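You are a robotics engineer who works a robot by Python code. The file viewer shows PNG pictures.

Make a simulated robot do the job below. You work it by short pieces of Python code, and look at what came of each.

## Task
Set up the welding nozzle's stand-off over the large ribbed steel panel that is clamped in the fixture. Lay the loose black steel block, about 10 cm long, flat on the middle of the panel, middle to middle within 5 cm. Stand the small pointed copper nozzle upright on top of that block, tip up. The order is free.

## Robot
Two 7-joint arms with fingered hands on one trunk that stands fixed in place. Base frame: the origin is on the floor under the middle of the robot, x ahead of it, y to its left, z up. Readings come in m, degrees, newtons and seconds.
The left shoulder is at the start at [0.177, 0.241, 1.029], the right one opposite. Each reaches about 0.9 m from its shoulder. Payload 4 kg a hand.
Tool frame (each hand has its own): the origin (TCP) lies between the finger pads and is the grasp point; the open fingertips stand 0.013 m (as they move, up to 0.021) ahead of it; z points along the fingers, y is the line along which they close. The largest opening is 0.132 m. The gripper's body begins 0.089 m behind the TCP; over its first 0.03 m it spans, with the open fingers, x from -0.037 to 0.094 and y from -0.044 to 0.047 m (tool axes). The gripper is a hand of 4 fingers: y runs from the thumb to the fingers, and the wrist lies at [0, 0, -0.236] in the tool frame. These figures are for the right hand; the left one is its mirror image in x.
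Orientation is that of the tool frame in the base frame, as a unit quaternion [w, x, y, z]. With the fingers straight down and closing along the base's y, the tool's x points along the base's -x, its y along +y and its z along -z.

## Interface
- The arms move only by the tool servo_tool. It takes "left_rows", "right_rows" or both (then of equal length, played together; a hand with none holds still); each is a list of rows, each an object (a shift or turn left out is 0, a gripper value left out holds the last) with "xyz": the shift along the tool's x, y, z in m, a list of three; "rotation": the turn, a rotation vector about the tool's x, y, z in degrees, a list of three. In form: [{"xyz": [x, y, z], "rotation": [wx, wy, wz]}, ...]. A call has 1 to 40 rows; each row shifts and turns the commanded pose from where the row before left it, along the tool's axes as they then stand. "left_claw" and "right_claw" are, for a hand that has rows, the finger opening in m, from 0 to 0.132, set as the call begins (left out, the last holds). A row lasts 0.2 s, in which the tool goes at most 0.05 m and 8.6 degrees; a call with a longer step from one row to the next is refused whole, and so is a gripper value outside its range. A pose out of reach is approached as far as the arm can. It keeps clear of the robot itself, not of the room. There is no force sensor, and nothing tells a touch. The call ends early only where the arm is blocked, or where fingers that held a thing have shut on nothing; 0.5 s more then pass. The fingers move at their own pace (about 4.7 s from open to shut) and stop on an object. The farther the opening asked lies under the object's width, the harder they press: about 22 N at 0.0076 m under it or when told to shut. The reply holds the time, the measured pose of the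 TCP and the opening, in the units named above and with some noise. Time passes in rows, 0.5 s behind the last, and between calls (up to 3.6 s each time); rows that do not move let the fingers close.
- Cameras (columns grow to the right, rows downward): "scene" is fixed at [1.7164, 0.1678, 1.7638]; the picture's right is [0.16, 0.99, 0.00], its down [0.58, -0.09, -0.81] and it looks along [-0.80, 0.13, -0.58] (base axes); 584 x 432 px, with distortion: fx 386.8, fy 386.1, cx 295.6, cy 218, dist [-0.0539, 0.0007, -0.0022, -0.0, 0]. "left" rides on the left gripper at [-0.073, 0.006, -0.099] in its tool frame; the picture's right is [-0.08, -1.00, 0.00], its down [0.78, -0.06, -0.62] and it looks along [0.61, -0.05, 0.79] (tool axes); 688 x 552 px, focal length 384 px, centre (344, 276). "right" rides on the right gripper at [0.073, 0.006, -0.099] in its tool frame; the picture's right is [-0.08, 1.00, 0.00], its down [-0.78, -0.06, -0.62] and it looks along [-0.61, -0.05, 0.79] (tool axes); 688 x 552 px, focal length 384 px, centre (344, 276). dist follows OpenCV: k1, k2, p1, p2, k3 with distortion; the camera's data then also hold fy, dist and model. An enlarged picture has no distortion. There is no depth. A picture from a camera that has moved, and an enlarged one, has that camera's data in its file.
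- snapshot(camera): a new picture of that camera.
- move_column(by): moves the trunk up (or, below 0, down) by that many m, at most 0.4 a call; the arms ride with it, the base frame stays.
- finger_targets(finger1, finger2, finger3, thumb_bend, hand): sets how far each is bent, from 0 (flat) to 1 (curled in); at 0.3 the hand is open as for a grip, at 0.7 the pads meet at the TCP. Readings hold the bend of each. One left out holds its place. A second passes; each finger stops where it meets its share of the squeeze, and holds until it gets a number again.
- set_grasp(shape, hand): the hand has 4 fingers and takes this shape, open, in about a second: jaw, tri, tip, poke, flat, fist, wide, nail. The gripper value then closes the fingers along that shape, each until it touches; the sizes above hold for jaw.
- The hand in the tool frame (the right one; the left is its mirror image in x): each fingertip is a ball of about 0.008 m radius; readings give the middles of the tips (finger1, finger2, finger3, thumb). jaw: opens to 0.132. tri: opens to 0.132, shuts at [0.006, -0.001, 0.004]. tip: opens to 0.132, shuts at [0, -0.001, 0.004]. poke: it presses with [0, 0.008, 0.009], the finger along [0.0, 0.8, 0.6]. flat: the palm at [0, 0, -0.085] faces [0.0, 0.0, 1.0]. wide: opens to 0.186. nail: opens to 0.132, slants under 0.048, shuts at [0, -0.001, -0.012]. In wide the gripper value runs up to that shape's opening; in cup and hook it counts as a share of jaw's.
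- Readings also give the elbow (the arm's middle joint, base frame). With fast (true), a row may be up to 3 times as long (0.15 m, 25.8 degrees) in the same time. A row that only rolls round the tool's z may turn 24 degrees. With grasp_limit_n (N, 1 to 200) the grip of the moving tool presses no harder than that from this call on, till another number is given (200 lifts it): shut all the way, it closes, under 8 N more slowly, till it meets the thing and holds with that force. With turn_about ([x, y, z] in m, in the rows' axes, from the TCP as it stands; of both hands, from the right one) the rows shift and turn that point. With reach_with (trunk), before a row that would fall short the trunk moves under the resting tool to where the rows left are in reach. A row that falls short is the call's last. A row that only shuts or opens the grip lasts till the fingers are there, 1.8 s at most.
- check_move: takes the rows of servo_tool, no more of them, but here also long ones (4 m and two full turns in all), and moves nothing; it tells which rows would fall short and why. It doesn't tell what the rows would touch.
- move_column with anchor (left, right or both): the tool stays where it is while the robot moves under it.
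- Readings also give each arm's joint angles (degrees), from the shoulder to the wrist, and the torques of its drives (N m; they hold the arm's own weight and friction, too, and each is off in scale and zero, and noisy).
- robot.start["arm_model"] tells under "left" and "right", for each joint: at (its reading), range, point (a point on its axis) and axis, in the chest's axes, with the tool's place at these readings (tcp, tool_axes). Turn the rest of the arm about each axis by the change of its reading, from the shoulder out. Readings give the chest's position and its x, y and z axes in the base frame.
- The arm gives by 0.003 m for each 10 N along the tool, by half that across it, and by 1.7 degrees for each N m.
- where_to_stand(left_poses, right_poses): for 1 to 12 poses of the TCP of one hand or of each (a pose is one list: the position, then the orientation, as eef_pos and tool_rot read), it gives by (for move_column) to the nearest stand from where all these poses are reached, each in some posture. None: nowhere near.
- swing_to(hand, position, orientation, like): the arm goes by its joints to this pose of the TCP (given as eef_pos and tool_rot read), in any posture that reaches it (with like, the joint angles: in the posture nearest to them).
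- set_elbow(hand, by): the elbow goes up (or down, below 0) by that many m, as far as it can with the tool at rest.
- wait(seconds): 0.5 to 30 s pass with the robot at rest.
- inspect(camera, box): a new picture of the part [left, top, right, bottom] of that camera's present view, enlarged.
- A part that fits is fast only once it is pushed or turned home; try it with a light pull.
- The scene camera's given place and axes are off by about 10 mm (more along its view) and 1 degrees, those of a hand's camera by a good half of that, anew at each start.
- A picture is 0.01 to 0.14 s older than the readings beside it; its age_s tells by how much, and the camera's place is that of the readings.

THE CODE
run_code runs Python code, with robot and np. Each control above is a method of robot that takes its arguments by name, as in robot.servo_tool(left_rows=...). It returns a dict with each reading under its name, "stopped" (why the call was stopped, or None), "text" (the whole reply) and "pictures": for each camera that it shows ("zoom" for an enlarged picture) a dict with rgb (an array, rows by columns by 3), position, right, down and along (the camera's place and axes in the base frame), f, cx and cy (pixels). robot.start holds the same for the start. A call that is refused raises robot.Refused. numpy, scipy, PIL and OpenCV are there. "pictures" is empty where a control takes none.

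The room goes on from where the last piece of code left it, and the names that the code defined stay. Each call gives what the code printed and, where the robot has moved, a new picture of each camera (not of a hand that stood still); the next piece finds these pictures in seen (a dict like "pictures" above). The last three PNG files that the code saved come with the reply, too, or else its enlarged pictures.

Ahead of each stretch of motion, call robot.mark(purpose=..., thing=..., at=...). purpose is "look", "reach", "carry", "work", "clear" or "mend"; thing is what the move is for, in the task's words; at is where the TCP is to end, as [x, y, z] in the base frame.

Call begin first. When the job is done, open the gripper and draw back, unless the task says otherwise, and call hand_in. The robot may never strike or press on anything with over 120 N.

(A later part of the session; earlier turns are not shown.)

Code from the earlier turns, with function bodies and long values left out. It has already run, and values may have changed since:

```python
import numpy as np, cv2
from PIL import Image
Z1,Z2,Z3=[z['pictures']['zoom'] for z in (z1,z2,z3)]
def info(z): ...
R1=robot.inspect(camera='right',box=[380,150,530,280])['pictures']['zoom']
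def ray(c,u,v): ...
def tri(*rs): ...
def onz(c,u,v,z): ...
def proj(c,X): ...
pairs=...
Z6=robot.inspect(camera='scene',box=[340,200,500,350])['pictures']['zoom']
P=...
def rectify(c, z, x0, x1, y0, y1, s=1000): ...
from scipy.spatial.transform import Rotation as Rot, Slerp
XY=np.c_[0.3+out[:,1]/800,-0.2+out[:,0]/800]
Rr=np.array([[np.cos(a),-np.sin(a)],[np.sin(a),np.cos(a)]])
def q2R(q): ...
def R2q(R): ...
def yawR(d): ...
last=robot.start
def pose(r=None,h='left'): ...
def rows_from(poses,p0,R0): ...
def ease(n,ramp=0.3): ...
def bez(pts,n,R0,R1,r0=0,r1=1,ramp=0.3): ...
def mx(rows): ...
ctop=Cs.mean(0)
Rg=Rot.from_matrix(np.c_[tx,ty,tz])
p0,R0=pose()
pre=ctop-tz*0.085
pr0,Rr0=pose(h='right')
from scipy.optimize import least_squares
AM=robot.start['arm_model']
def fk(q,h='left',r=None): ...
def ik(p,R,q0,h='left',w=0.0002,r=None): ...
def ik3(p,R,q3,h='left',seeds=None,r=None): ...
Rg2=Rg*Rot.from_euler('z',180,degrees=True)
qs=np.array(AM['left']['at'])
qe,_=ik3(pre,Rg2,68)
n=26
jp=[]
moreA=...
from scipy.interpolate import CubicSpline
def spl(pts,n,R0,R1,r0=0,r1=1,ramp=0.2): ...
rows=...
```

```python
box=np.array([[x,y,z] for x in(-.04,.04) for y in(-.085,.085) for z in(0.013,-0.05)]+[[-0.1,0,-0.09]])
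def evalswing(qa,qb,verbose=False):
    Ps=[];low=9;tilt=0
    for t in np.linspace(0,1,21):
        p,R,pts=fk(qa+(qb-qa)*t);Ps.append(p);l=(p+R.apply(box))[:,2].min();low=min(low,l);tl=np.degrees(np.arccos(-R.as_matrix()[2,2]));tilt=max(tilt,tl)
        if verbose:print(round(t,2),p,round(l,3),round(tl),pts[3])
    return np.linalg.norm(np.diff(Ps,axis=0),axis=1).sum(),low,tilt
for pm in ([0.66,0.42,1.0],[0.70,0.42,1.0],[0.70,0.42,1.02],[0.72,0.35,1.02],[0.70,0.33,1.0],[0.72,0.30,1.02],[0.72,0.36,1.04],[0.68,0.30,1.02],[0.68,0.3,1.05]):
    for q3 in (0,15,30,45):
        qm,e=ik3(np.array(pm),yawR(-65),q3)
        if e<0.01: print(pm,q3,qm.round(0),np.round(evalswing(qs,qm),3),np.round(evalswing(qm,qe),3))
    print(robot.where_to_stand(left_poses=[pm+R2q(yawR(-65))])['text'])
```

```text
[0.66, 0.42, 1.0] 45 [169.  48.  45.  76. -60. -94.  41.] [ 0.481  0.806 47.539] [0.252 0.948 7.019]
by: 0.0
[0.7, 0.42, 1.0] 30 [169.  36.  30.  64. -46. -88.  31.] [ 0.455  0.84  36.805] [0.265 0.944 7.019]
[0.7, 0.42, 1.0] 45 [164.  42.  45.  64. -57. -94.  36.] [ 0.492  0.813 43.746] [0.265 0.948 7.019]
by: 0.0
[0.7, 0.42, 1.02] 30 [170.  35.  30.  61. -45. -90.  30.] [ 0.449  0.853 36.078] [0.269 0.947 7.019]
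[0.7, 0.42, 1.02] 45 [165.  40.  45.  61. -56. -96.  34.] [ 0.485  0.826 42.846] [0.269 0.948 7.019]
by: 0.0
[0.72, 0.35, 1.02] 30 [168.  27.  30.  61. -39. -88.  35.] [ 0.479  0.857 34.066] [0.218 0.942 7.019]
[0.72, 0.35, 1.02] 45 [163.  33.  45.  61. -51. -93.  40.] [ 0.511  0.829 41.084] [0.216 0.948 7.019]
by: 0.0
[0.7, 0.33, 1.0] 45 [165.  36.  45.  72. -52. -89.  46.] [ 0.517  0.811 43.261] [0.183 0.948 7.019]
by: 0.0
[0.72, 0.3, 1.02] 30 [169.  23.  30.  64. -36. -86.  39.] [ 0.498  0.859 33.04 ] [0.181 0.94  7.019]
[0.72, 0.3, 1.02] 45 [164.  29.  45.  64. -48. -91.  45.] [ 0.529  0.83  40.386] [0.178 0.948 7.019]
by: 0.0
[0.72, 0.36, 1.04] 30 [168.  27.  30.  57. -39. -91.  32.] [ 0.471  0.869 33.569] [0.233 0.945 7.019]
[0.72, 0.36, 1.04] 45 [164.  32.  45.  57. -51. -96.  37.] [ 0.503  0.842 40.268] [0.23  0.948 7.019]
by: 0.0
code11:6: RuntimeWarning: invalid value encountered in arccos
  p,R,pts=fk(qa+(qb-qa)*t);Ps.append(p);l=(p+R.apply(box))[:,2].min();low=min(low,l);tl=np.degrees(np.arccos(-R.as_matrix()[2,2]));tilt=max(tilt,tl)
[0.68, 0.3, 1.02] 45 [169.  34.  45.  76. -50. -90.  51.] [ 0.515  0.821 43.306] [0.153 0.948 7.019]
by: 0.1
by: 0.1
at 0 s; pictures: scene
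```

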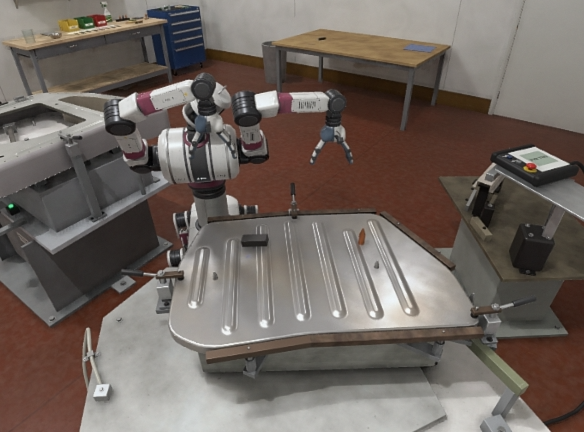

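```python
def jac(q):
    p,R,_=fk(q);J=np.zeros((6,7))
    for i in range(7):
        d=np.zeros(7);d[i]=0.01;a,b,_=fk(q+d);J[:3,i]=(a-p)/0.01;J[3:,i]=(b*R.inv()).as_rotvec()/0.01
    return p,R,J
lo,hi=np.array(AM['left']['range']).T
def follow(q,path):
    q=q.copy()
    for pt,Rt in path:
        for it in range(4):
            p,R,J=jac(q);e=np.r_[pt-p,(Rt*R.inv()).as_rotvec()]
            dq=np.linalg.pinv(J)@e
            bad=(q+dq>hi)|(q+dq<lo)
            if bad.any():
                J[:,bad]=0;dq=np.linalg.pinv(J,rcond=1e-3)@e
            q=np.clip(q+np.clip(dq,-10,10),lo,hi)
    return q,np.linalg.norm(fk(q)[0]-path[-1][0])
import warnings;warnings.simplefilter('ignore')
for pm in ([0.70,0.5,1.03],[0.72,0.47,1.05],[0.75,0.42,1.03],[0.75,0.42,1.06],[0.77,0.38,1.04],[0.74,0.40,1.10]):
    pth=spl([p0,pm],14,R0,yawR(-60));qm,e=follow(qs,pth)
    print(pm,qm.round(0),round(e,4),robot.check_move(left_rows=rows_from(pth,p0,R0))['text'].split('\n')[0])
    for pe,q3 in (([0.604,0.18,0.966],60),([0.604,0.18,1.02],65),([0.68,0.25,1.0],45),([0.72,0.3,1.02],32)):
        q2,e=ik3(np.array(pe),yawR(-100),q3);print('     ',pe,q2.round(0),round(e,3),np.round(evalswing(qm,q2),3))
```

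```text
[0.7, 0.5, 1.03] [154.   4. -66.  46.  48. -97. -15.] 0.0 every row is in reach
      [0.604, 0.18, 0.966] [164.  36.  60. 101. -56. -83.  44.] 0.0 [ 0.498  0.792 37.491]
      [0.604, 0.18, 1.02] [166.  35.  65.  96. -54. -91.  43.] 0.0 [ 0.488  0.819 37.958]
      [0.68, 0.25, 1.0] [168.  30.  45.  80. -48. -85.  21.] 0.0 [ 0.378  0.855 25.311]
      [0.72, 0.3, 1.02] [168.  24.  32.  64. -37. -87.   5.] 0.0 [ 0.284  0.906 16.88 ]
[0.72, 0.47, 1.05] [ 153.    4.  -66.   38.   50. -102.   -9.] 0.0 every row is in reach
      [0.604, 0.18, 0.966] [164.  36.  60. 101. -56. -83.  44.] 0.0 [ 0.49   0.803 36.544]
      [0.604, 0.18, 1.02] [166.  35.  65.  96. -54. -91.  43.] 0.0 [ 0.472  0.833 37.1  ]
      [0.68, 0.25, 1.0] [168.  30.  45.  80. -48. -85.  21.] 0.0 [ 0.364  0.869 24.248]
      [0.72, 0.3, 1.02] [168.  24.  32.  64. -37. -87.   5.] 0.0 [ 0.263  0.922 15.744]
[0.75, 0.42, 1.03] [ 150.    1.  -65.   36.   53. -101.   -3.] 0.0 every row is in reach
      [0.604, 0.18, 0.966] [164.  36.  60. 101. -56. -83.  44.] 0.0 [ 0.474  0.796 36.683]
      [0.604, 0.18, 1.02] [166.  35.  65.  96. -54. -91.  43.] 0.0 [ 0.455  0.827 37.314]
      [0.68, 0.25, 1.0] [168.  30.  45.  80. -48. -85.  21.] 0.0 [ 0.342  0.865 24.197]
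      [0.72, 0.3, 1.02] [168.  24.  32.  64. -37. -87.   5.] 0.0 [ 0.236  0.917 15.613]
[0.75, 0.42, 1.06] [ 150.    5.  -65.   24.   53. -107.    2.] 0.0 every row is in reach
      [0.604, 0.18, 0.966] [164.  36.  60. 101. -56. -83.  44.] 0.0 [ 0.481  0.814 34.912]
      [0.604, 0.18, 1.02] [166.  35.  65.  96. -54. -91.  43.] 0.0 [ 0.454  0.848 35.603]
      [0.68, 0.25, 1.0] [168.  30.  45.  80. -48. -85.  21.] 0.0 [ 0.349  0.884 22.516]
      [0.72, 0.3, 1.02] [168.  24.  32.  64. -37. -87.   5.] 0.0 [ 0.242  0.939 13.904]
[0.77, 0.38, 1.04] [ 147.    2.  -65.   23.   56. -106.    6.] 0.0 left hand would fall short: row 5, 6, 7 (row 5: the arm would meet the other arm; short by 0.021 m and 3.0 degrees; another posture of the arm reaches the last pose; with reach_with the robot looks for a place from which the rows are in reach)
      [0.604, 0.18, 0.966] [164.  36.  60. 101. -56. -83.  44.] 0.0 [ 0.472  0.807 35.083]
      [0.604, 0.18, 1.02] [166.  35.  65.  96. -54. -91.  43.] 0.0 [ 0.444  0.84  35.811]
      [0.68, 0.25, 1.0] [168.  30.  45.  80. -48. -85.  21.] 0.0 [ 0.338  0.879 22.524]
      [0.72, 0.3, 1.02] [168.  24.  32.  64. -37. -87.   5.] 0.0 [ 0.229  0.934 13.839]
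[0.74, 0.4, 1.1] [ 152.    7.  -66.   16.   54. -113.    7.] 0.0 every row is in reach
      [0.604, 0.18, 0.966] [164.  36.  60. 101. -56. -83.  44.] 0.0 [ 0.485  0.832 33.928]
      [0.604, 0.18, 1.02] [166.  35.  65.  96. -54. -91.  43.] 0.0 [ 0.45   0.869 34.717]
      [0.68, 0.25, 1.0] [168.  30.  45.  80. -48. -85.  21.] 0.0 [ 0.356  0.904 21.548]
      [0.72, 0.3, 1.02] [168.  24.  32.  64. -37. -87.   5.] 0.0 [ 0.252  0.958 12.971]
at 0 s; pictures: scene
```

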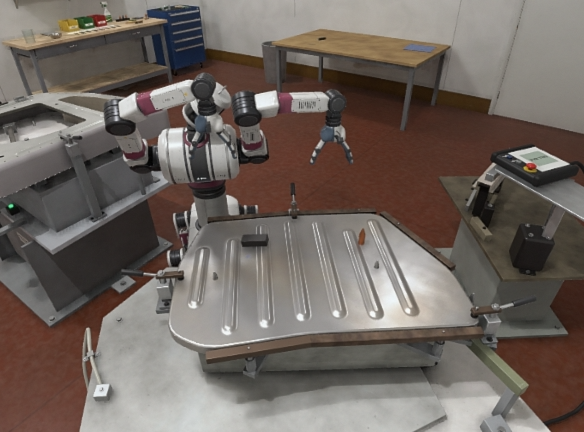

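```python
def evalswing2(qa,qb):
    Ps=[];low=9;tilt=0;ang=0;Rp=None
    for t in np.linspace(0,1,15):
        p,R,pts=fk(qa+(qb-qa)*t);Ps.append(p);low=min(low,(p+R.apply(box))[:,2].min());tilt=max(tilt,np.degrees(np.arccos(min(1,-R.as_matrix()[2,2]))))
        if Rp is not None: ang+=(Rp.inv()*R).magnitude()
        Rp=R
    Ps=np.array(Ps)
    return np.linalg.norm(np.diff(Ps,axis=0),axis=1).sum(),low,tilt,min(Ps[0,2],Ps[-1,2])-Ps[:,2].min(),ang
from scipy.optimize import minimize
for q3 in (10,20,30):
    def cost(x):
        qm=np.insert(x,2,q3);L,low,tilt,dip,ang=evalswing2(qs,qm);p,R,_=fk(qm)
        return L+np.linalg.norm(p-pre)+0.1*(ang+(R.inv()*Rg2).magnitude())+200*max(0,0.945-low)**2+200*max(0,dip-0.035)**2+2*max(0,0.945-low)+2*max(0,dip-0.035)
    s=minimize(cost,[168,10,30,-20,-90,10],method='L-BFGS-B',bounds=[(100,169),(-10,60),(15,120),(-160,160),(-112,112),(-170,170)],options={'maxiter':40,'eps':1e-2})
    qm=np.insert(s.x,2,q3);p,R,_=fk(qm)
    print(qm.round(0),s.fun,np.round(evalswing2(qs,qm),3),p,R.as_matrix()[:,2],follow(qm,spl([p,pre],10,R,Rg2)))
```

```text
[ 169.  -10.   10.   58.  -30. -112.   25.] 0.7950403924612368 [ 0.402  0.955 45.951  0.04   1.735] [0.6369 0.2369 1.0683] [-0.3801  0.5824 -0.7186] (array([169.4423,  29.7572,  52.9901, 102.1213, -55.4652, -81.3545,
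        38.8079]), np.float64(2.0145271352882748e-15))
[ 169.  -10.   20.   57.  -40. -112.   27.] 0.8682658317636323 [ 0.442  0.951 47.905  0.043  1.915] [0.654  0.2087 1.0816] [-0.2473  0.6597 -0.7097] (array([169.1364,  29.9555,  53.4352, 102.1214, -55.7575, -81.6482,
        39.0111]), np.float64(1.2707083321416676e-15))
[ 169.  -10.   30.   53.  -49. -112.   28.] 0.9607047236612423 [ 0.492  0.951 48.281  0.043  2.094] [0.6751 0.1758 1.108 ] [-0.0806  0.6853 -0.7238] (array([167.8991,  30.7221,  55.2223, 102.1216, -56.9053, -82.8235,
        39.8014]), np.float64(1.4304223057953898e-15))
at 0 s; pictures: none, as the robot has not moved
```

```python
def show(r):
    global last;last=r
    print('stopped:',r['stopped'],'| t',r['time'])
    for k in ('left_eef_pos','left_tool_rot','left_opening','left_bend','left_fingertips','left_joint angles','left_joint torques','left_elbow','chest position'): print(' ',k,r.get(k))
pth=spl([p0,[0.57,0.515,1.062],[0.735,0.44,1.068]],13,R0,yawR(-55),ramp=0.25)
rows=rows_from(pth,p0,R0);print(mx(rows))
c=robot.check_move(left_rows=rows)['text'];print(c)
if c.startswith('every row'):
    robot.mark(purpose='reach',thing='black steel block',at=[0.607,0.190,0.872])
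    r=robot.servo_tool(left_rows=rows,left_claw=0.09);show(r)
```

```text
(np.float64(0.03498294696070271), np.float64(5.152268682384306))
every row is in reach
left fingertips at the last pose, as now bent (base frame): [[0.809, 0.464, 1.062], [0.796, 0.482, 1.062], [0.782, 0.501, 1.062], [0.673, 0.396, 1.063]]
stopped: None | t 3.0
  left_eef_pos [0.7356, 0.4393, 1.0666]
  left_tool_rot [-0.002, 0.461, 0.887, 0.0]
  left_opening 0.0895
  left_bend [0.43, 0.43, 0.43, 0.43]
  left_fingertips [[-0.023, 0.0523, 0.006], [0.0005, 0.053, 0.0055], [0.0225, 0.0525, 0.0059], [0.0004, -0.0543, 0.0045]]
  left_joint angles [150.7, 3.6, -73.8, 30.5, 58.8, -107.4, 0.4]
  left_joint torques [19.88, -2.92, -1.93, -3.67, 0.02, 0.08, 0.0]
  left_elbow [0.4766, 0.2951, 1.1925]
  chest position [0.16, -0.0004, 1.0368]
at 3 s; pictures: scene, left
```

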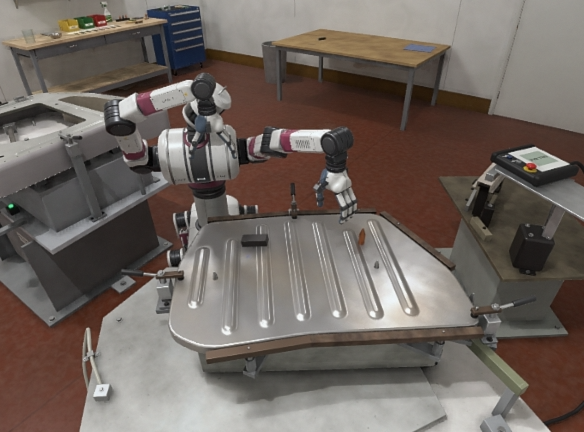

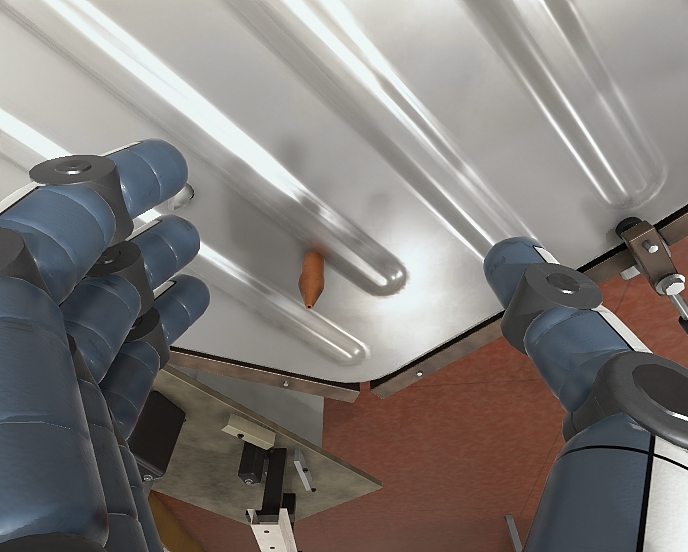

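```python
LA=seen['left'];info(LA)
LA1=robot.inspect(camera='left',box=[255,230,375,326])['pictures']['zoom'];info(LA1)
LA2=robot.inspect(camera='left',box=[260,300,440,420])['pictures']['zoom'];info(LA2)
LA3=robot.inspect(camera='left',box=[568,205,688,305])['pictures']['zoom'];info(LA3)
qn=np.array(last['left_joint angles'])
for pe in ([0.72,0.3,1.03],[0.73,0.3,1.03],[0.73,0.28,1.04],[0.74,0.3,1.03],[0.73,0.3,1.05]):
  for q3 in (15,22,30):
    q2,e=ik3(np.array(pe),yawR(-90),q3);print(pe,q2.round(0),round(e,3),np.round(evalswing2(qn,q2),3))
```

```text
{'position': array([0.7826, 0.3816, 1.1671]), 'right': array([-0.7717, -0.6359, -0.0008]), 'down': array([-0.4993,  0.6051,  0.6202]), 'along': array([-0.3938,  0.479 , -0.7845]), 'f': 383.6, 'cx': 344.0, 'cy': 276.0, 'age_s': 0.039} (552, 688, 3)
{'position': array([0.7826, 0.3816, 1.1671]), 'right': array([-0.7717, -0.6359, -0.0008]), 'down': array([-0.4993,  0.6051,  0.6202]), 'along': array([-0.3938,  0.479 , -0.7845]), 'f': 2199.2, 'cx': 510.3, 'cy': 264.5, 'age_s': 0.039} (552, 688, 3)
{'position': array([0.7826, 0.3816, 1.1671]), 'right': array([-0.7717, -0.6359, -0.0008]), 'down': array([-0.4993,  0.6051,  0.6202]), 'along': array([-0.3938,  0.479 , -0.7845]), 'f': 1466.1, 'cx': 321.1, 'cy': -45.1, 'age_s': 0.039} (552, 688, 3)
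{'position': array([0.7826, 0.3816, 1.1671]), 'right': array([-0.7717, -0.6359, -0.0008]), 'down': array([-0.4993,  0.6051,  0.6202]), 'along': array([-0.3938,  0.479 , -0.7845]), 'f': 2117.4, 'cx': -1210.9, 'cy': 391.9, 'age_s': 0.039} (552, 688, 3)
[0.72, 0.3, 1.03] [170.  14.  15.  57. -20. -86.   5.] 0.106 [0.2   0.974 9.716 0.028 0.774]
[0.72, 0.3, 1.03] [170.  18.  22.  60. -27. -87.   9.] 0.063 [ 0.223  0.959 12.087  0.039  0.855]
[0.72, 0.3, 1.03] [170.  22.  30.  62. -35. -87.  14.] 0.0 [ 0.255  0.94  15.256  0.055  0.971]
[0.73, 0.3, 1.03] [170.  14.  15.  57. -20. -86.   5.] 0.027 [0.2   0.975 9.178 0.028 0.769]
[0.73, 0.3, 1.03] [170.  18.  22.  59. -27. -86.   9.] 0.0 [ 0.223  0.96  11.527  0.04   0.844]
[0.73, 0.3, 1.03] [168.  21.  30.  59. -35. -88.  12.] 0.0 [ 0.245  0.943 14.468  0.053  0.927]
[0.73, 0.28, 1.04] [170.  12.  15.  56. -18. -87.   6.] 0.038 [0.203 0.984 8.863 0.029 0.752]
[0.73, 0.28, 1.04] [170.  15.  22.  58. -25. -87.  10.] 0.0 [ 0.225  0.969 11.089  0.041  0.826]
[0.73, 0.28, 1.04] [168.  19.  30.  58. -33. -89.  13.] 0.0 [ 0.247  0.952 13.931  0.054  0.906]
[0.74, 0.3, 1.03] [169.  13.  15.  55. -20. -86.   4.] 0.0 [0.197 0.976 8.699 0.027 0.75 ]
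[0.74, 0.3, 1.03] [167.  17.  22.  55. -27. -88.   7.] 0.0 [ 0.215  0.962 10.924  0.038  0.809]
[0.74, 0.3, 1.03] [166.  20.  30.  55. -34. -90.  11.] 0.0 [ 0.236  0.947 13.674  0.05   0.885]
[0.73, 0.3, 1.05] [170.  13.  15.  54. -20. -89.   4.] 0.028 [0.187 0.989 9.005 0.034 0.75 ]
[0.73, 0.3, 1.05] [170.  17.  22.  55. -26. -90.   8.] 0.0 [ 0.208  0.975 11.192  0.045  0.817]
[0.73, 0.3, 1.05] [168.  20.  30.  55. -34. -92.  11.] 0.0 [ 0.229  0.958 13.926  0.058  0.893]
at 3 s; pictures: 059_zoom.png, 060_zoom.png, 061_zoom.png
```

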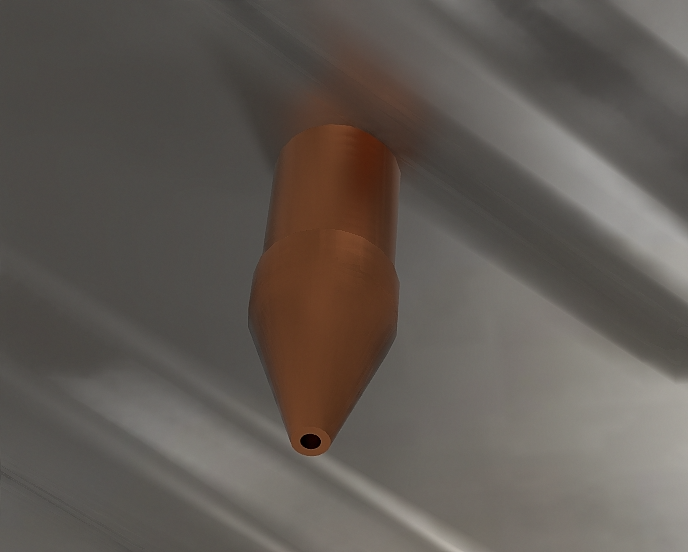

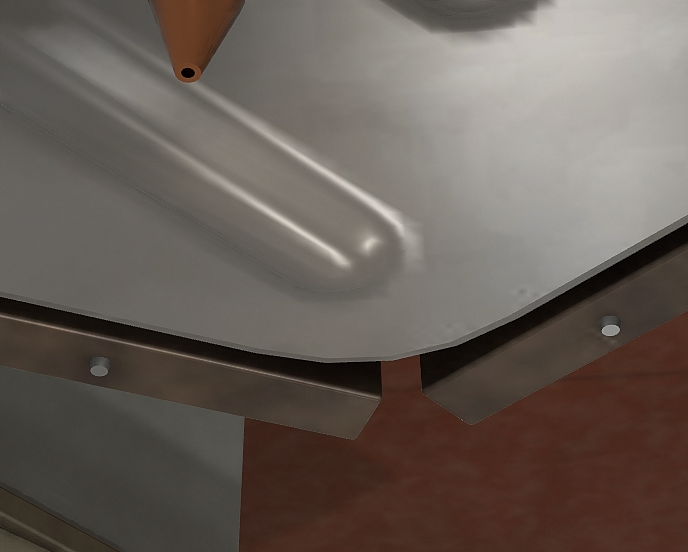

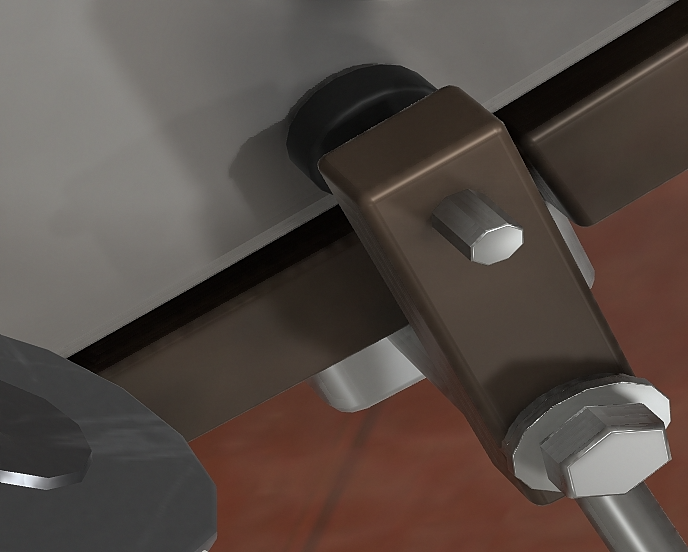

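```python
print('nozzle tip',tri(ray(Z2,240,98),ray(LA1,310.5,441)))
pe=np.array([0.73,0.29,1.03]);q2,e=ik3(pe,yawR(-90),23);print(q2,e,evalswing2(qn,q2))
robot.mark(purpose='reach',thing='black steel block',at=[0.607,0.190,0.872])
r=robot.swing_to(hand='left',position=[float(v) for v in pe],orientation=[float(v) for v in R2q(yawR(-90))],like=[float(v) for v in q2]);show(r)
LB=robot.snapshot(camera='left')['pictures']['left']
p,R=pose()
pth=bez([p,pre+[0.01,0.0,0.045],pre],9,R,Rg2,0,0.9)
rows=rows_from(pth,p,R);print(mx(rows))
print(robot.check_move(left_rows=rows_from(pth+moreA,p,R))['text'])
```

```text
nozzle tip (array([0.6557, 0.5861, 0.912 ]), [np.float64(0.001034934361536609), np.float64(0.0010349343615367304)])
[169.5105  17.0728  23.      59.0727 -27.4234 -86.2036   9.7835] 6.9174130550261286e-12 (np.float64(0.22987172292183145), np.float64(0.9585454078460581), np.float64(11.740398555534941), np.float64(0.040682516046305905), 0.851980774539704)
stopped: None | t 6.1
  left_eef_pos [0.7299, 0.2893, 1.0294]
  left_tool_rot [-0.001, 0.708, 0.706, 0.001]
  left_opening 0.0895
  left_bend [0.43, 0.43, 0.43, 0.43]
  left_fingertips [[-0.023, 0.0523, 0.006], [0.0005, 0.053, 0.0055], [0.0225, 0.0525, 0.0059], [0.0004, -0.0543, 0.0045]]
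  left_joint angles [169.4, 16.2, 21.1, 59.3, -25.7, -85.4, 8.8]
  left_joint torques [17.78, -1.89, 3.73, -6.87, 0.07, -0.15, -0.01]
  left_elbow [0.414, 0.3262, 1.2637]
  chest position [0.1591, 0.0004, 1.0385]
(np.float64(0.02625139112485411), np.float64(2.6471328417912567))
every row is in reach
left fingertips at the last pose, as now bent (base frame): [[0.634, 0.533, 0.874], [0.657, 0.532, 0.874], [0.68, 0.531, 0.874], [0.662, 0.639, 0.876]]
at 6 s; pictures: scene, left
```

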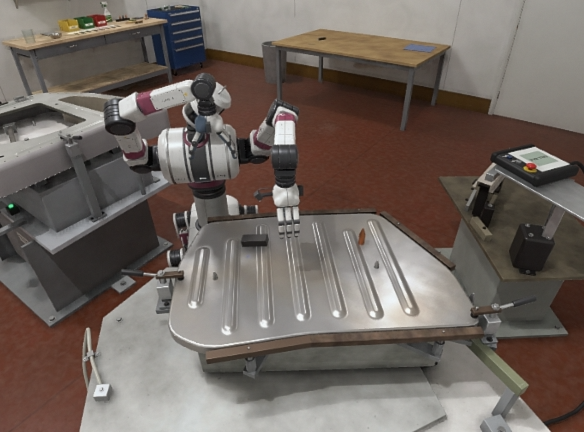

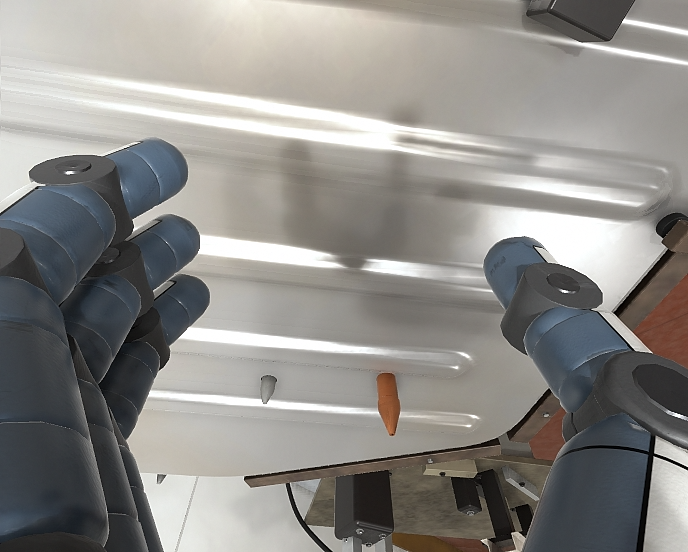

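```python
LB1=robot.inspect(camera='left',box=[250,350,450,480])['pictures']['zoom'];info(LB1)
LB2=robot.inspect(camera='left',box=[500,0,650,120])['pictures']['zoom'];info(LB2)
r=robot.servo_tool(left_rows=rows);show(r)
LC=robot.snapshot(camera='left')['pictures']['left'];info(LC)
```

```text
{'position': array([0.7365, 0.2157, 1.1269]), 'right': array([-0.9972, -0.0751,  0.0002]), 'down': array([-0.0589,  0.7835,  0.6186]), 'along': array([-0.0466,  0.6168, -0.7857]), 'f': 1319.5, 'cx': 323.4, 'cy': -202.2, 'age_s': 0.035} (552, 688, 3)
{'position': array([0.7365, 0.2157, 1.1269]), 'right': array([-0.9972, -0.0751,  0.0002]), 'down': array([-0.0589,  0.7835,  0.6186]), 'along': array([-0.0466,  0.6168, -0.7857]), 'f': 1759.3, 'cx': -715.5, 'cy': 1265.9, 'age_s': 0.035} (552, 688, 3)
stopped: None | t 8.3
  left_eef_pos [0.603, 0.1798, 0.9686]
  left_tool_rot [-0.036, 0.795, 0.603, 0.048]
  left_opening 0.0895
  left_bend [0.43, 0.43, 0.43, 0.43]
  left_fingertips [[-0.023, 0.0523, 0.006], [0.0005, 0.053, 0.0055], [0.0225, 0.0525, 0.0059], [0.0004, -0.0543, 0.0045]]
  left_joint angles [159.3, 34.8, 67.5, 102.2, -63.6, -90.7, 44.4]
  left_joint torques [14.75, -1.63, 7.21, -4.52, -0.16, -0.04, -0.03]
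  left_elbow [0.4142, 0.4123, 1.2094]
  chest position [0.1596, 0.0004, 1.0386]
{'position': array([0.5875, 0.0967, 1.0581]), 'right': array([-0.9815,  0.1914, -0.0089]), 'down': array([0.1293, 0.6965, 0.7058]), 'along': array([ 0.1413,  0.6916, -0.7083]), 'f': 383.6, 'cx': 344.0, 'cy': 276.0, 'age_s': 0.03} (552, 688, 3)
at 8 s; pictures: scene, left, 066_zoom.png, 067_zoom.png
```

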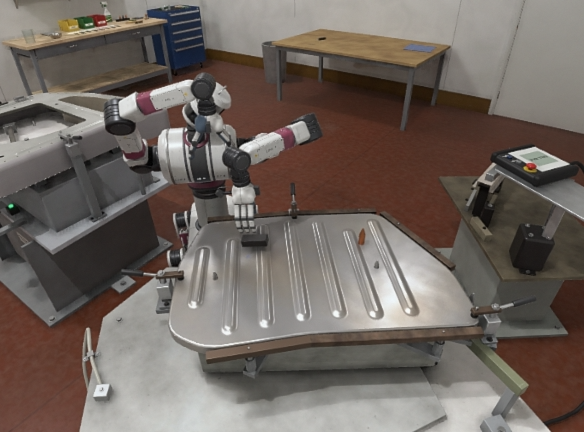

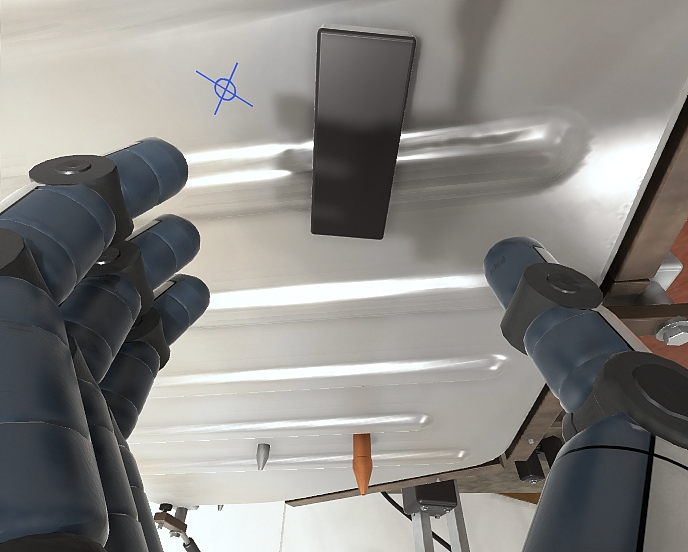

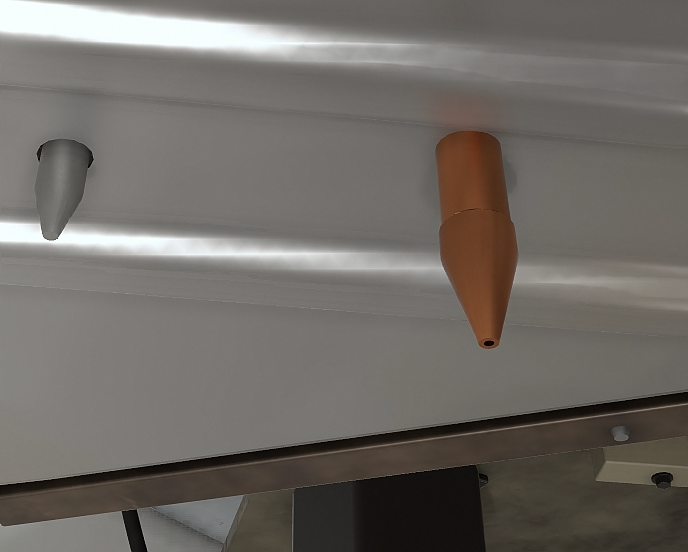

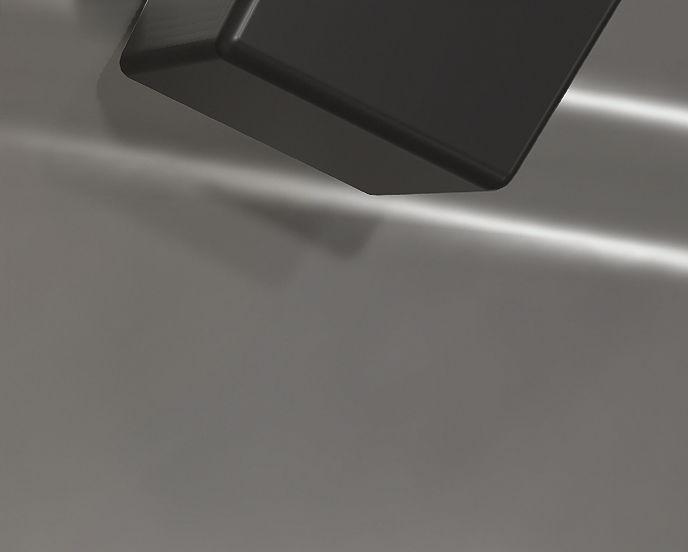

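```python
LC1=robot.inspect(camera='left',box=[180,10,480,250])['pictures']['zoom'];info(LC1)
LC2=robot.inspect(camera='left',box=[240,400,400,528])['pictures']['zoom'];info(LC2)
ZC=robot.inspect(camera='scene',box=[205,180,295,260])['pictures']['zoom'];info(ZC)
```

```text
{'position': array([0.5875, 0.0967, 1.0581]), 'right': array([-0.9815,  0.1914, -0.0089]), 'down': array([0.1293, 0.6965, 0.7058]), 'along': array([ 0.1413,  0.6916, -0.7083]), 'f': 879.7, 'cx': 376.1, 'cy': 610.8, 'age_s': 0.03} (552, 688, 3)
{'position': array([0.5875, 0.0967, 1.0581]), 'right': array([-0.9815,  0.1914, -0.0089]), 'down': array([0.1293, 0.6965, 0.7058]), 'along': array([ 0.1413,  0.6916, -0.7083]), 'f': 1649.4, 'cx': 447.2, 'cy': -532.4, 'age_s': 0.03} (552, 688, 3)
{'position': array([1.7164, 0.1678, 1.7638]), 'right': array([0.1591, 0.9873, 0.    ]), 'down': array([ 0.5775, -0.0931, -0.8111]), 'along': array([-0.8007,  0.129 , -0.585 ]), 'f': 2098.5, 'cx': 540.3, 'cy': 206.9, 'age_s': 0.028} (436, 584, 3)
at 8 s; pictures: 071_zoom.png, 072_zoom.png, 073_zoom.png
```

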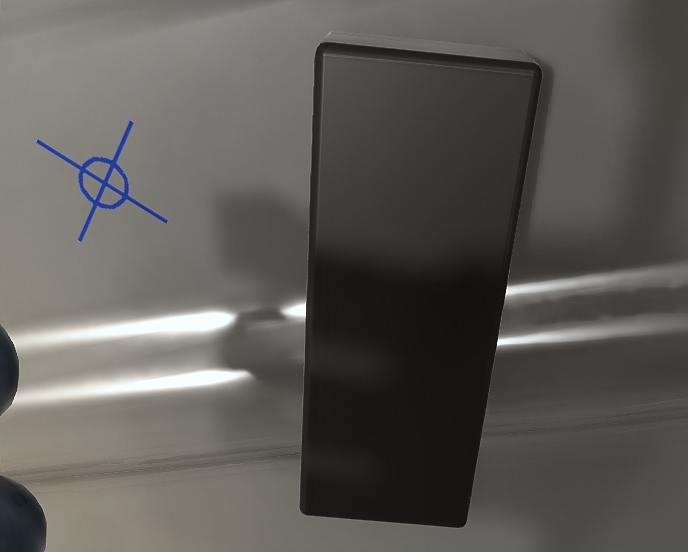

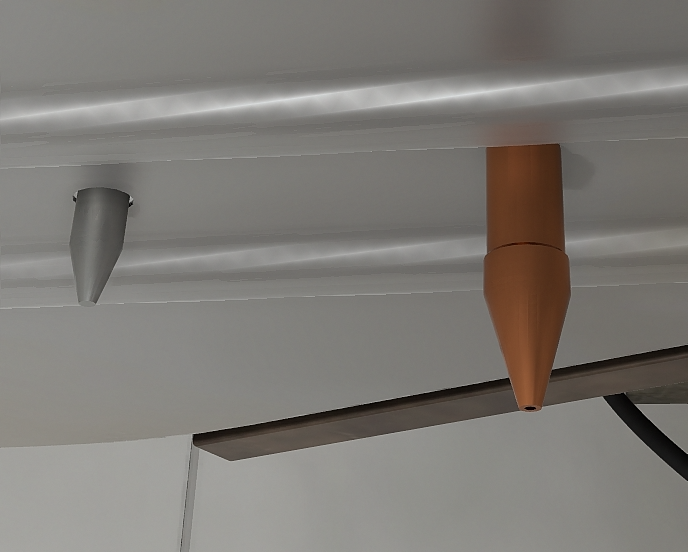

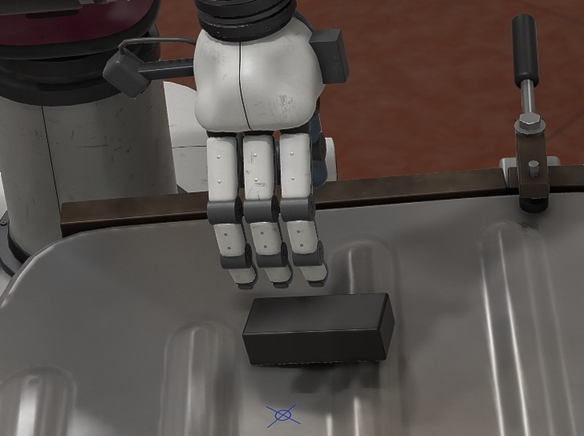

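```python
obs=[]
def add(name,cam,view,c,u,v,sig=1.0): obs.append((name,cam,view,c,u,v,sig))
for k,(a,b) in pairs.items(): add(k,'s','s',Z3,*a,sig=2.5);add(k,'r','r',R1,*b,sig=2.5)
for k,(c1,a,c2,b) in P.items():
    add(k,'s','s',c1,*a,sig=1.5);add(k,'l' if k=='hex' else 'r','l0' if k=='hex' else 'r',c2,*b,sig=1.5)
add('ntip','s','s',Z2,240,98.5,1.5);add('ntip','l','A',LA1,310.5,441,1.5);add('ntip','l','B',LB1,488.5,343);add('ntip','l','C',LC2,529.5,408.5)
add('pin2','s','s',Z2,346,328,1.5);add('pin2','l','B',LB1,50,235,1.5);add('pin2','l','C',LC2,87.5,303.5,1.5)
add('stud2','l','A',LA3,497,245,2);add('hex','l','A',LA3,615,463,3)
add('scrA','s','s',Z6,224,66);add('scrA','l','A',LA2,99,370);add('scrA','l','B',LB1,621,436,1.5)
add('scrB','s','s',Z6,111,27.5);add('scrB','l','A',LA2,611,330)
add('cross','l','C',LC1,104,183)
add('b far -y','l','C',LC1,318,44,3);add('b near-robot right(-y)','l','C',LC1,541,65,3);add('b far +y','l','C',LC1,301,513,2);add('b near +y','l','C',LC1,466,526,2)
add('b far +y','l','B',LB2,225,50,4);add('b near +y','l','B',LB2,505,186,4)
fixed={}
def bundle(verbose=True):
    names=sorted({o[0] for o in obs}-set(fixed));views=sorted({o[2] for o in obs if o[1]=='l'});cams=['s','r','l']
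    X0=[tri(*[ray(o[3],o[4],o[5]) for o in obs if o[0]==n])[0] for n in names]
    def unpack(x):
        return dict(zip(cams,x[:18].reshape(3,6))),dict(zip(views,x[18:18+6*len(views)].reshape(-1,6))),dict(zip(names,x[18+6*len(views):].reshape(-1,3)))
    def f(x):
        C,V,X=unpack(x);X.update(fixed);res=[]
        for n,cam,view,c,u,v,s in obs:
            d=C[cam]+(V[view] if view in V else 0)
            res+=list((proj(corr(c,d),X[n])-[u,v])/s)
        res+=list(C['s']/[.007,.007,.012,.012,.012,.012]);res+=list(C['r']/([.004]*3+[.007]*3));res+=list(C['l']/([.004]*3+[.007]*3))
        for v in V.values():res+=list(v/([.0006]*3+[.0015]*3))
        return np.array(res)
    s=least_squares(f,np.r_[np.zeros(18+6*len(views)),np.ravel(X0)],x_scale=1e-3)
    C,V,X=unpack(s.x);sd=np.sqrt(np.diag(np.linalg.inv(s.jac.T@s.jac)));Cd,_,Xd=unpack(sd)
    if verbose:
        print('chi2',2*s.cost,len(s.fun)-len(s.x))
        for k in C:print(k,C[k],Cd[k])
        for k in X:print(k,X[k],Xd[k])
        for i,o in enumerate(obs):
            if np.abs(s.fun[2*i:2*i+2]).max()>2:print('outlier',o[0],o[2],s.fun[2*i:2*i+2])
    return C,V,X
def corr(c,d):
    M=np.c_[c['right'],c['down'],c['along']];M2=M@Rot.from_rotvec(d[3:]).as_matrix()
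    c2=dict(c);c2['position']=c['position']+M@d[:3];c2['right'],c2['down'],c2['along']=M2.T;return c2
C,V,X=bundle()
T1=robot.inspect(camera='left',box=[60,125,300,335])['pictures']['zoom']
T2=robot.inspect(camera='left',box=[460,215,580,311])['pictures']['zoom']
p,R=pose()
def ballpts(c,Xc,rad):
    d=Xc-c['position'];L=np.linalg.norm(d);d/=L;a=np.cross(d,[0,0,1.]);a/=np.linalg.norm(a);b=np.cross(d,a)
    return np.array([proj(c,Xc+rad*(np.cos(t)*a+np.sin(t)*b)) for t in np.linspace(0,2*np.pi,40)])
for nm,T in (('t1',T1),('t2',T2)):
    im=T['rgb'].copy()
    for ft in last['left_fingertips']:
        for cc,col in ((T,(255,0,0)),(corr(T,C['l']),(0,255,0))):
            cv2.polylines(im,[ballpts(cc,p+R.apply(ft),0.008).round().astype(np.int32)],True,col,1)
    Image.fromarray(im).save(nm+'.png')
```

```text
chi2 22.811643740106998 42
s [-0.0038  0.0011  0.0011  0.0048 -0.002   0.005 ] [0.0055 0.0052 0.0073 0.0039 0.0037 0.0045]
r [ 0.0022 -0.0022 -0.0039  0.0031 -0.0006  0.0028] [0.0024 0.0027 0.0027 0.0051 0.005  0.0048]
l [ 0.0009  0.0039  0.0062  0.0042  0.0034 -0.0015] [0.002  0.0023 0.0023 0.0038 0.0036 0.0039]
b far +y [0.6309 0.2279 0.8919] [0.002  0.0014 0.0031]
b far -y [0.606  0.1381 0.8799] [0.0021 0.0016 0.0033]
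b near +y [0.5938 0.2379 0.8924] [0.0018 0.0013 0.0031]
b near-robot right(-y) [0.569  0.1481 0.8813] [0.0019 0.0015 0.0033]
cross [0.6612 0.1599 0.8532] [0.0023 0.0017 0.0033]
hex [0.3979 0.3664 0.8928] [0.0016 0.0012 0.0041]
ntip [0.6581 0.5774 0.9215] [0.002  0.0018 0.0034]
pin base [0.7546 0.0438 0.8511] [0.0029 0.0022 0.0033]
pin tip [0.754  0.0437 0.8826] [0.0028 0.0022 0.0032]
pin2 [0.7911 0.5916 0.8834] [0.0026 0.0022 0.0036]
scrA [0.5679 0.7577 0.8574] [0.0026 0.0033 0.0042]
scrB [0.4522 0.6291 0.8601] [0.0053 0.004  0.0059]
screw far [1.0505 0.1357 0.8569] [0.0041 0.0029 0.004 ]
screw near [0.409  0.1545 0.8561] [0.0019 0.0016 0.0041]
stud [ 0.7386 -0.0698  0.8911] [0.003  0.0026 0.0033]
stud2 [0.456  0.359  0.8915] [0.0019 0.0013 0.0036]
at 8 s; pictures: t1.png, t2.png
```

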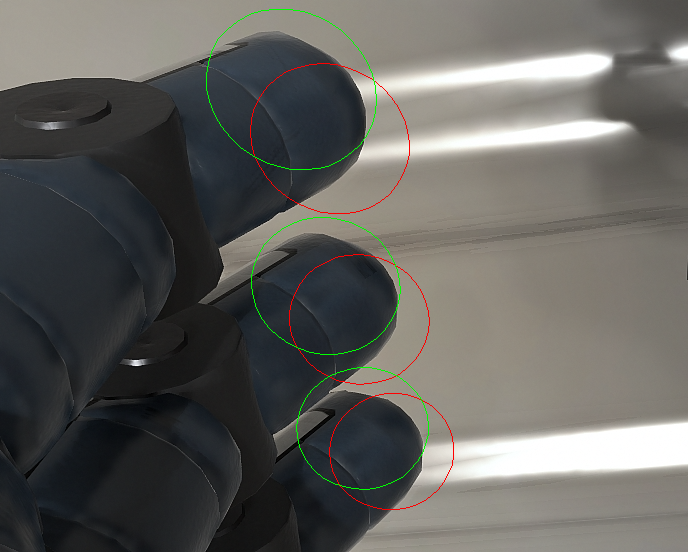

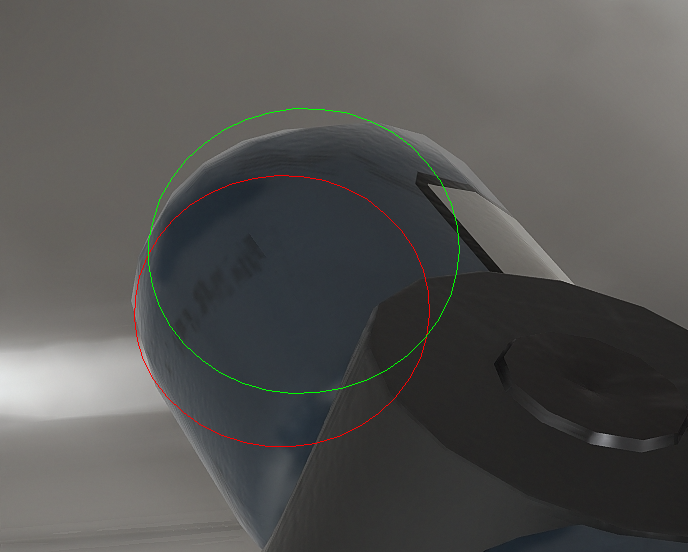

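```python
for i,(T,uv,s) in enumerate([(T1,(282,112),8),(T1,(327,303),7),(T1,(360,450),7),(T2,(305,288),15)]):
    ft=np.array(last['left_fingertips'][i]);fixed['ft%d'%i]=p+R.apply(ft);add('ft%d'%i,'l','C',T,*uv,s)
C,V,X=bundle()
Cs=np.array([X[k] for k in ('b near-robot right(-y)','b near +y','b far -y','b far +y')])
ctop=Cs.mean(0);ax=(Cs[1]+Cs[3]-Cs[0]-Cs[2])/2;wd=(Cs[2]+Cs[3]-Cs[0]-Cs[1])/2
print(ctop,np.linalg.norm(ax),np.linalg.norm(wd),wd);ax/=np.linalg.norm(ax);print(np.degrees(np.arctan2(ax[1],ax[0])),np.degrees(np.arcsin(ax[2])))
print('in tool',R.inv().apply(ctop-p),R.inv().apply(ax))
up=np.cross(ax,np.cross([0,0,1],ax));up/=np.linalg.norm(up)
for k,c,cam,uv in (('b far -y',Z3,'s',(201,231)),('b far +y',Z3,'s',(380,226)),('b near +y',R1,'r',(529,227)),('b near-robot right(-y)',R1,'r',(188,146)),('b near +y',LB2,'l',(372,195)),('b far +y',LB2,'l',(120,73))):
    b,e=tri(ray(corr(c,C[cam]),*uv),(X[k],up));print(k,b,(X[k]-b)@up,e[0])
zp=X['cross'][2]
def grid(im,x0,x1,y0,y1,s,st):
    for x in np.arange(np.ceil(x0/st)*st,x1,st): v=int(round((x-x0)*s));cv2.line(im,(0,v),(15,v),(255,255,0));cv2.putText(im,'%.2f'%x,(17,v+4),0,0.4,(255,255,0))
    for y in np.arange(np.ceil(y0/st)*st,y1,st): u=int(round((y-y0)*s));cv2.line(im,(u,0),(u,15),(255,255,0));cv2.putText(im,'%.2f'%y,(u-14,28),0,0.4,(255,255,0))
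    return im
Z1c=corr(Z1,C['s'])
XY2=np.array([onz(Z1c,*proj(Z1,[x,y,0.849]),zp)[:2] for x,y in XY])
m=cv2.moments(XY2.astype('f4'));cen=np.array([m['m10']/m['m00'],m['m01']/m['m00']]);L=XY2@Rr;bm=Rr@((L.min(0)+L.max(0))/2);print('centroid',cen,'bbox',bm)
ims=[]
for c in (Z1c,corr(LA,C['l']),corr(LB,C['l']),corr(LC,C['l'])):
    im=grid(rectify(c,zp,0.45,1.0,0.27,0.49,1500),0.45,1.0,0.27,0.49,1500,0.05)
    for q_ in (cen,bm): cv2.drawMarker(im,(int((q_[1]-.27)*1500),int((q_[0]-.45)*1500)),(255,0,0),0,10)
    ims.append(im)
Image.fromarray(np.hstack(ims)).save('rect2.png')
```

```text
chi2 24.939658611972547 50
s [-0.0049  0.0023  0.0006  0.0046 -0.0016  0.0067] [0.0053 0.005  0.0046 0.0036 0.0037 0.004 ]
r [ 0.0018 -0.0032 -0.0033  0.0041 -0.0022  0.003 ] [0.0022 0.0024 0.002  0.005  0.0047 0.0047]
l [0.0013 0.002  0.0069 0.0042 0.0021 0.0003] [0.0008 0.0007 0.001  0.0037 0.0032 0.0031]
b far +y [0.6306 0.2271 0.8899] [0.0007 0.0008 0.0012]
b far -y [0.6054 0.1372 0.878 ] [0.0008 0.0008 0.0017]
b near +y [0.5934 0.2372 0.8904] [0.0007 0.0008 0.0012]
b near-robot right(-y) [0.5684 0.1473 0.8794] [0.0008 0.0008 0.0016]
cross [0.6607 0.159  0.8512] [0.001  0.0008 0.0017]
hex [0.3986 0.3662 0.8915] [0.0014 0.0011 0.0021]
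ntip [0.6586 0.5769 0.9195] [0.0011 0.0014 0.0017]
pin base [0.754  0.0425 0.8492] [0.0017 0.0012 0.0019]
pin tip [0.7534 0.0425 0.8807] [0.0017 0.0012 0.0019]
pin2 [0.7918 0.5909 0.8813] [0.0013 0.0018 0.0019]
scrA [0.5688 0.7575 0.8554] [0.002  0.0029 0.0028]
scrB [0.4529 0.6288 0.8584] [0.0051 0.0038 0.005 ]
screw far [1.0503 0.1343 0.8546] [0.0027 0.002  0.0028]
screw near [0.4082 0.1538 0.8541] [0.0013 0.0013 0.0025]
stud [ 0.7379 -0.0711  0.8894] [0.0019 0.0014 0.0021]
stud2 [0.4556 0.3587 0.8894] [0.0014 0.001  0.0017]
[0.5994 0.1872 0.8844] 0.09400121301288399 0.038419283922363386 [ 0.0371 -0.0101 -0.001 ]
74.40908948216595 6.974139277611326
in tool [-0.004  -0.0055  0.0843] [ 1.     -0.0008 -0.0016]
b far -y [0.6062 0.1405 0.8522] 0.026072998212018063 0.00018921206709274801
b far +y [0.6314 0.23   0.8636] 0.026400721394466566 0.00022628975040904175
b near +y [0.5941 0.2406 0.8641] 0.02657076876746598 0.00031203598114755345
b near-robot right(-y) [0.5693 0.1509 0.851 ] 0.028709077900573067 0.00026077049198971385
b near +y [0.5943 0.2407 0.8633] 0.02732676909722038 0.00030285482240491367
b far +y [0.6313 0.2305 0.8642] 0.02586166005167036 0.0003708702615756624
centroid [0.7592 0.3637] bbox [0.7549 0.3781]
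at 8 s; pictures: rect2.png
```

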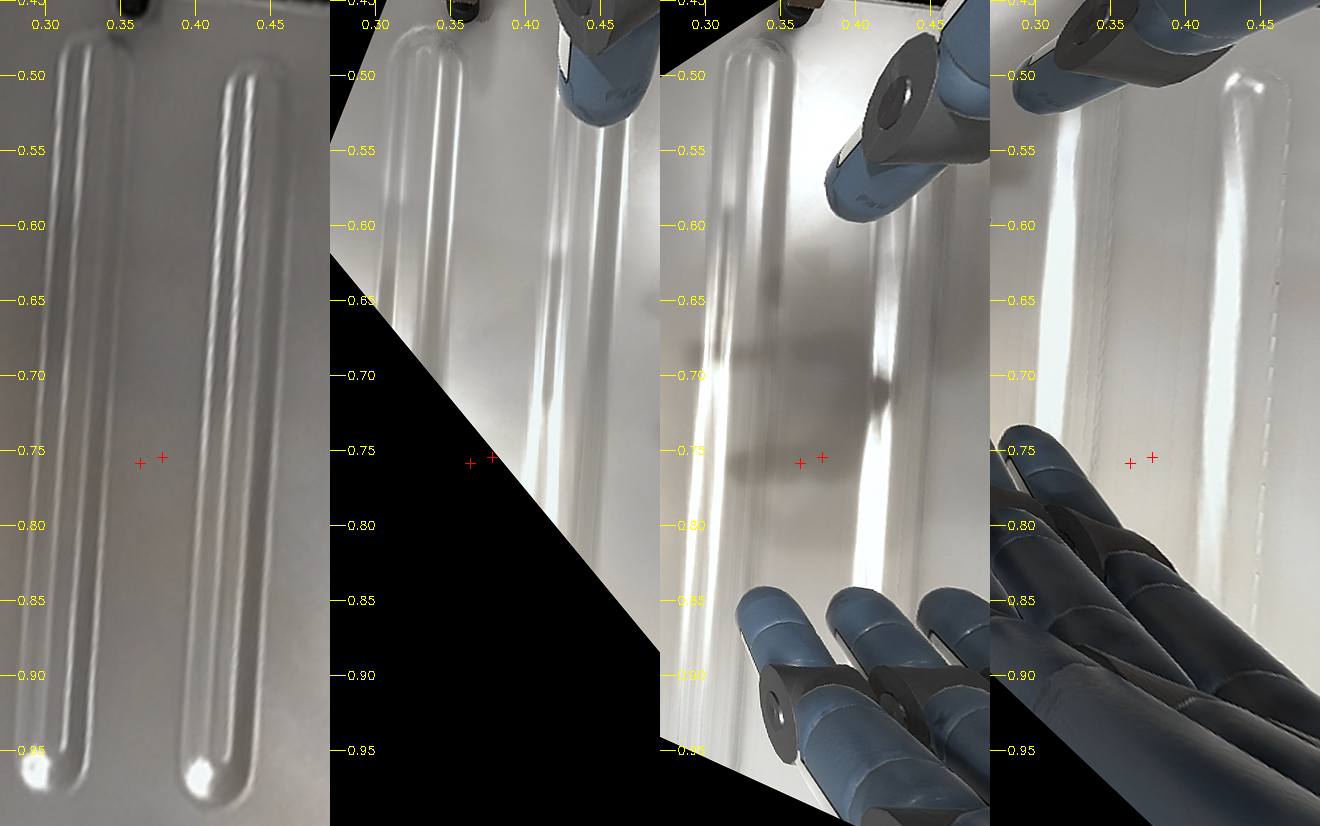

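```python
ty=np.cross(ax,[0,0,1]);ty/=np.linalg.norm(ty);tz=np.cross(ax,ty)
Rg=Rot.from_matrix(np.c_[ax,ty,tz]);print(Rg.as_matrix())
pg=ctop+tz*0.0065+ty*0.0008
p,R=pose()
pth=bez([p,pg-tz*0.05,pg],6,R,Rg,0,0.6,ramp=0.4);rows=rows_from(pth,p,R);print(mx(rows),pg)
robot.mark(purpose='reach',thing='black steel block',at=[float(v) for v in pg])
r=robot.servo_tool(left_rows=rows,left_claw=0.062);show(r)
p,R=pose();print('err',R.inv().apply(pg-p))
if r['stopped'] is None and np.linalg.norm(pg-p)<0.004:
    r=robot.servo_tool(left_rows=[{'xyz':[0,0,0]}],left_claw=0.0);show(r)
```

```text
[[ 0.2668  0.9632  0.0326]
 [ 0.9561 -0.2688  0.117 ]
 [ 0.1214  0.     -0.9926]]
(np.float64(0.021154851643992983), np.float64(0.043245471922471815)) [0.6004 0.1878 0.878 ]
stopped: None | t 9.9
  left_eef_pos [0.6002, 0.1898, 0.8758]
  left_tool_rot [-0.036, 0.794, 0.605, 0.047]
  left_opening 0.0617
  left_bend [0.51, 0.51, 0.51, 0.51]
  left_fingertips [[-0.0223, 0.0386, 0.0049], [-0.0001, 0.039, 0.0055], [0.0233, 0.0396, 0.005], [-0.0002, -0.0407, 0.004]]
  left_joint angles [149.8, 38.1, 66.2, 109.1, -73.7, -84.1, 49.2]
  left_joint torques [15.55, -1.39, 7.35, -3.23, -0.13, -0.05, 0.03]
  left_elbow [0.4325, 0.4317, 1.1622]
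  chest position [0.1591, 0.0005, 1.0381]
err [-0.0016  0.0008 -0.0024]
stopped: None | t 11.7
  left_eef_pos [0.6, 0.1899, 0.8753]
  left_tool_rot [-0.036, 0.794, 0.605, 0.047]
  left_opening 0.035
  left_bend [0.6, 0.6, 0.6, 0.59]
  left_fingertips [[-0.0227, 0.0243, 0.0054], [0.0, 0.0247, 0.0044], [0.0228, 0.0253, 0.0051], [-0.0002, -0.0266, 0.0024]]
  left_joint angles [149.8, 38.2, 66.3, 109.3, -73.7, -84.1, 49.3]
  left_joint torques [16.64, -0.98, 8.64, -3.74, -0.46, 0.14, 0.01]
  left_elbow [0.4325, 0.4317, 1.1622]
  chest position [0.1586, 0.0003, 1.0375]
at 12 s; pictures: scene, left
```

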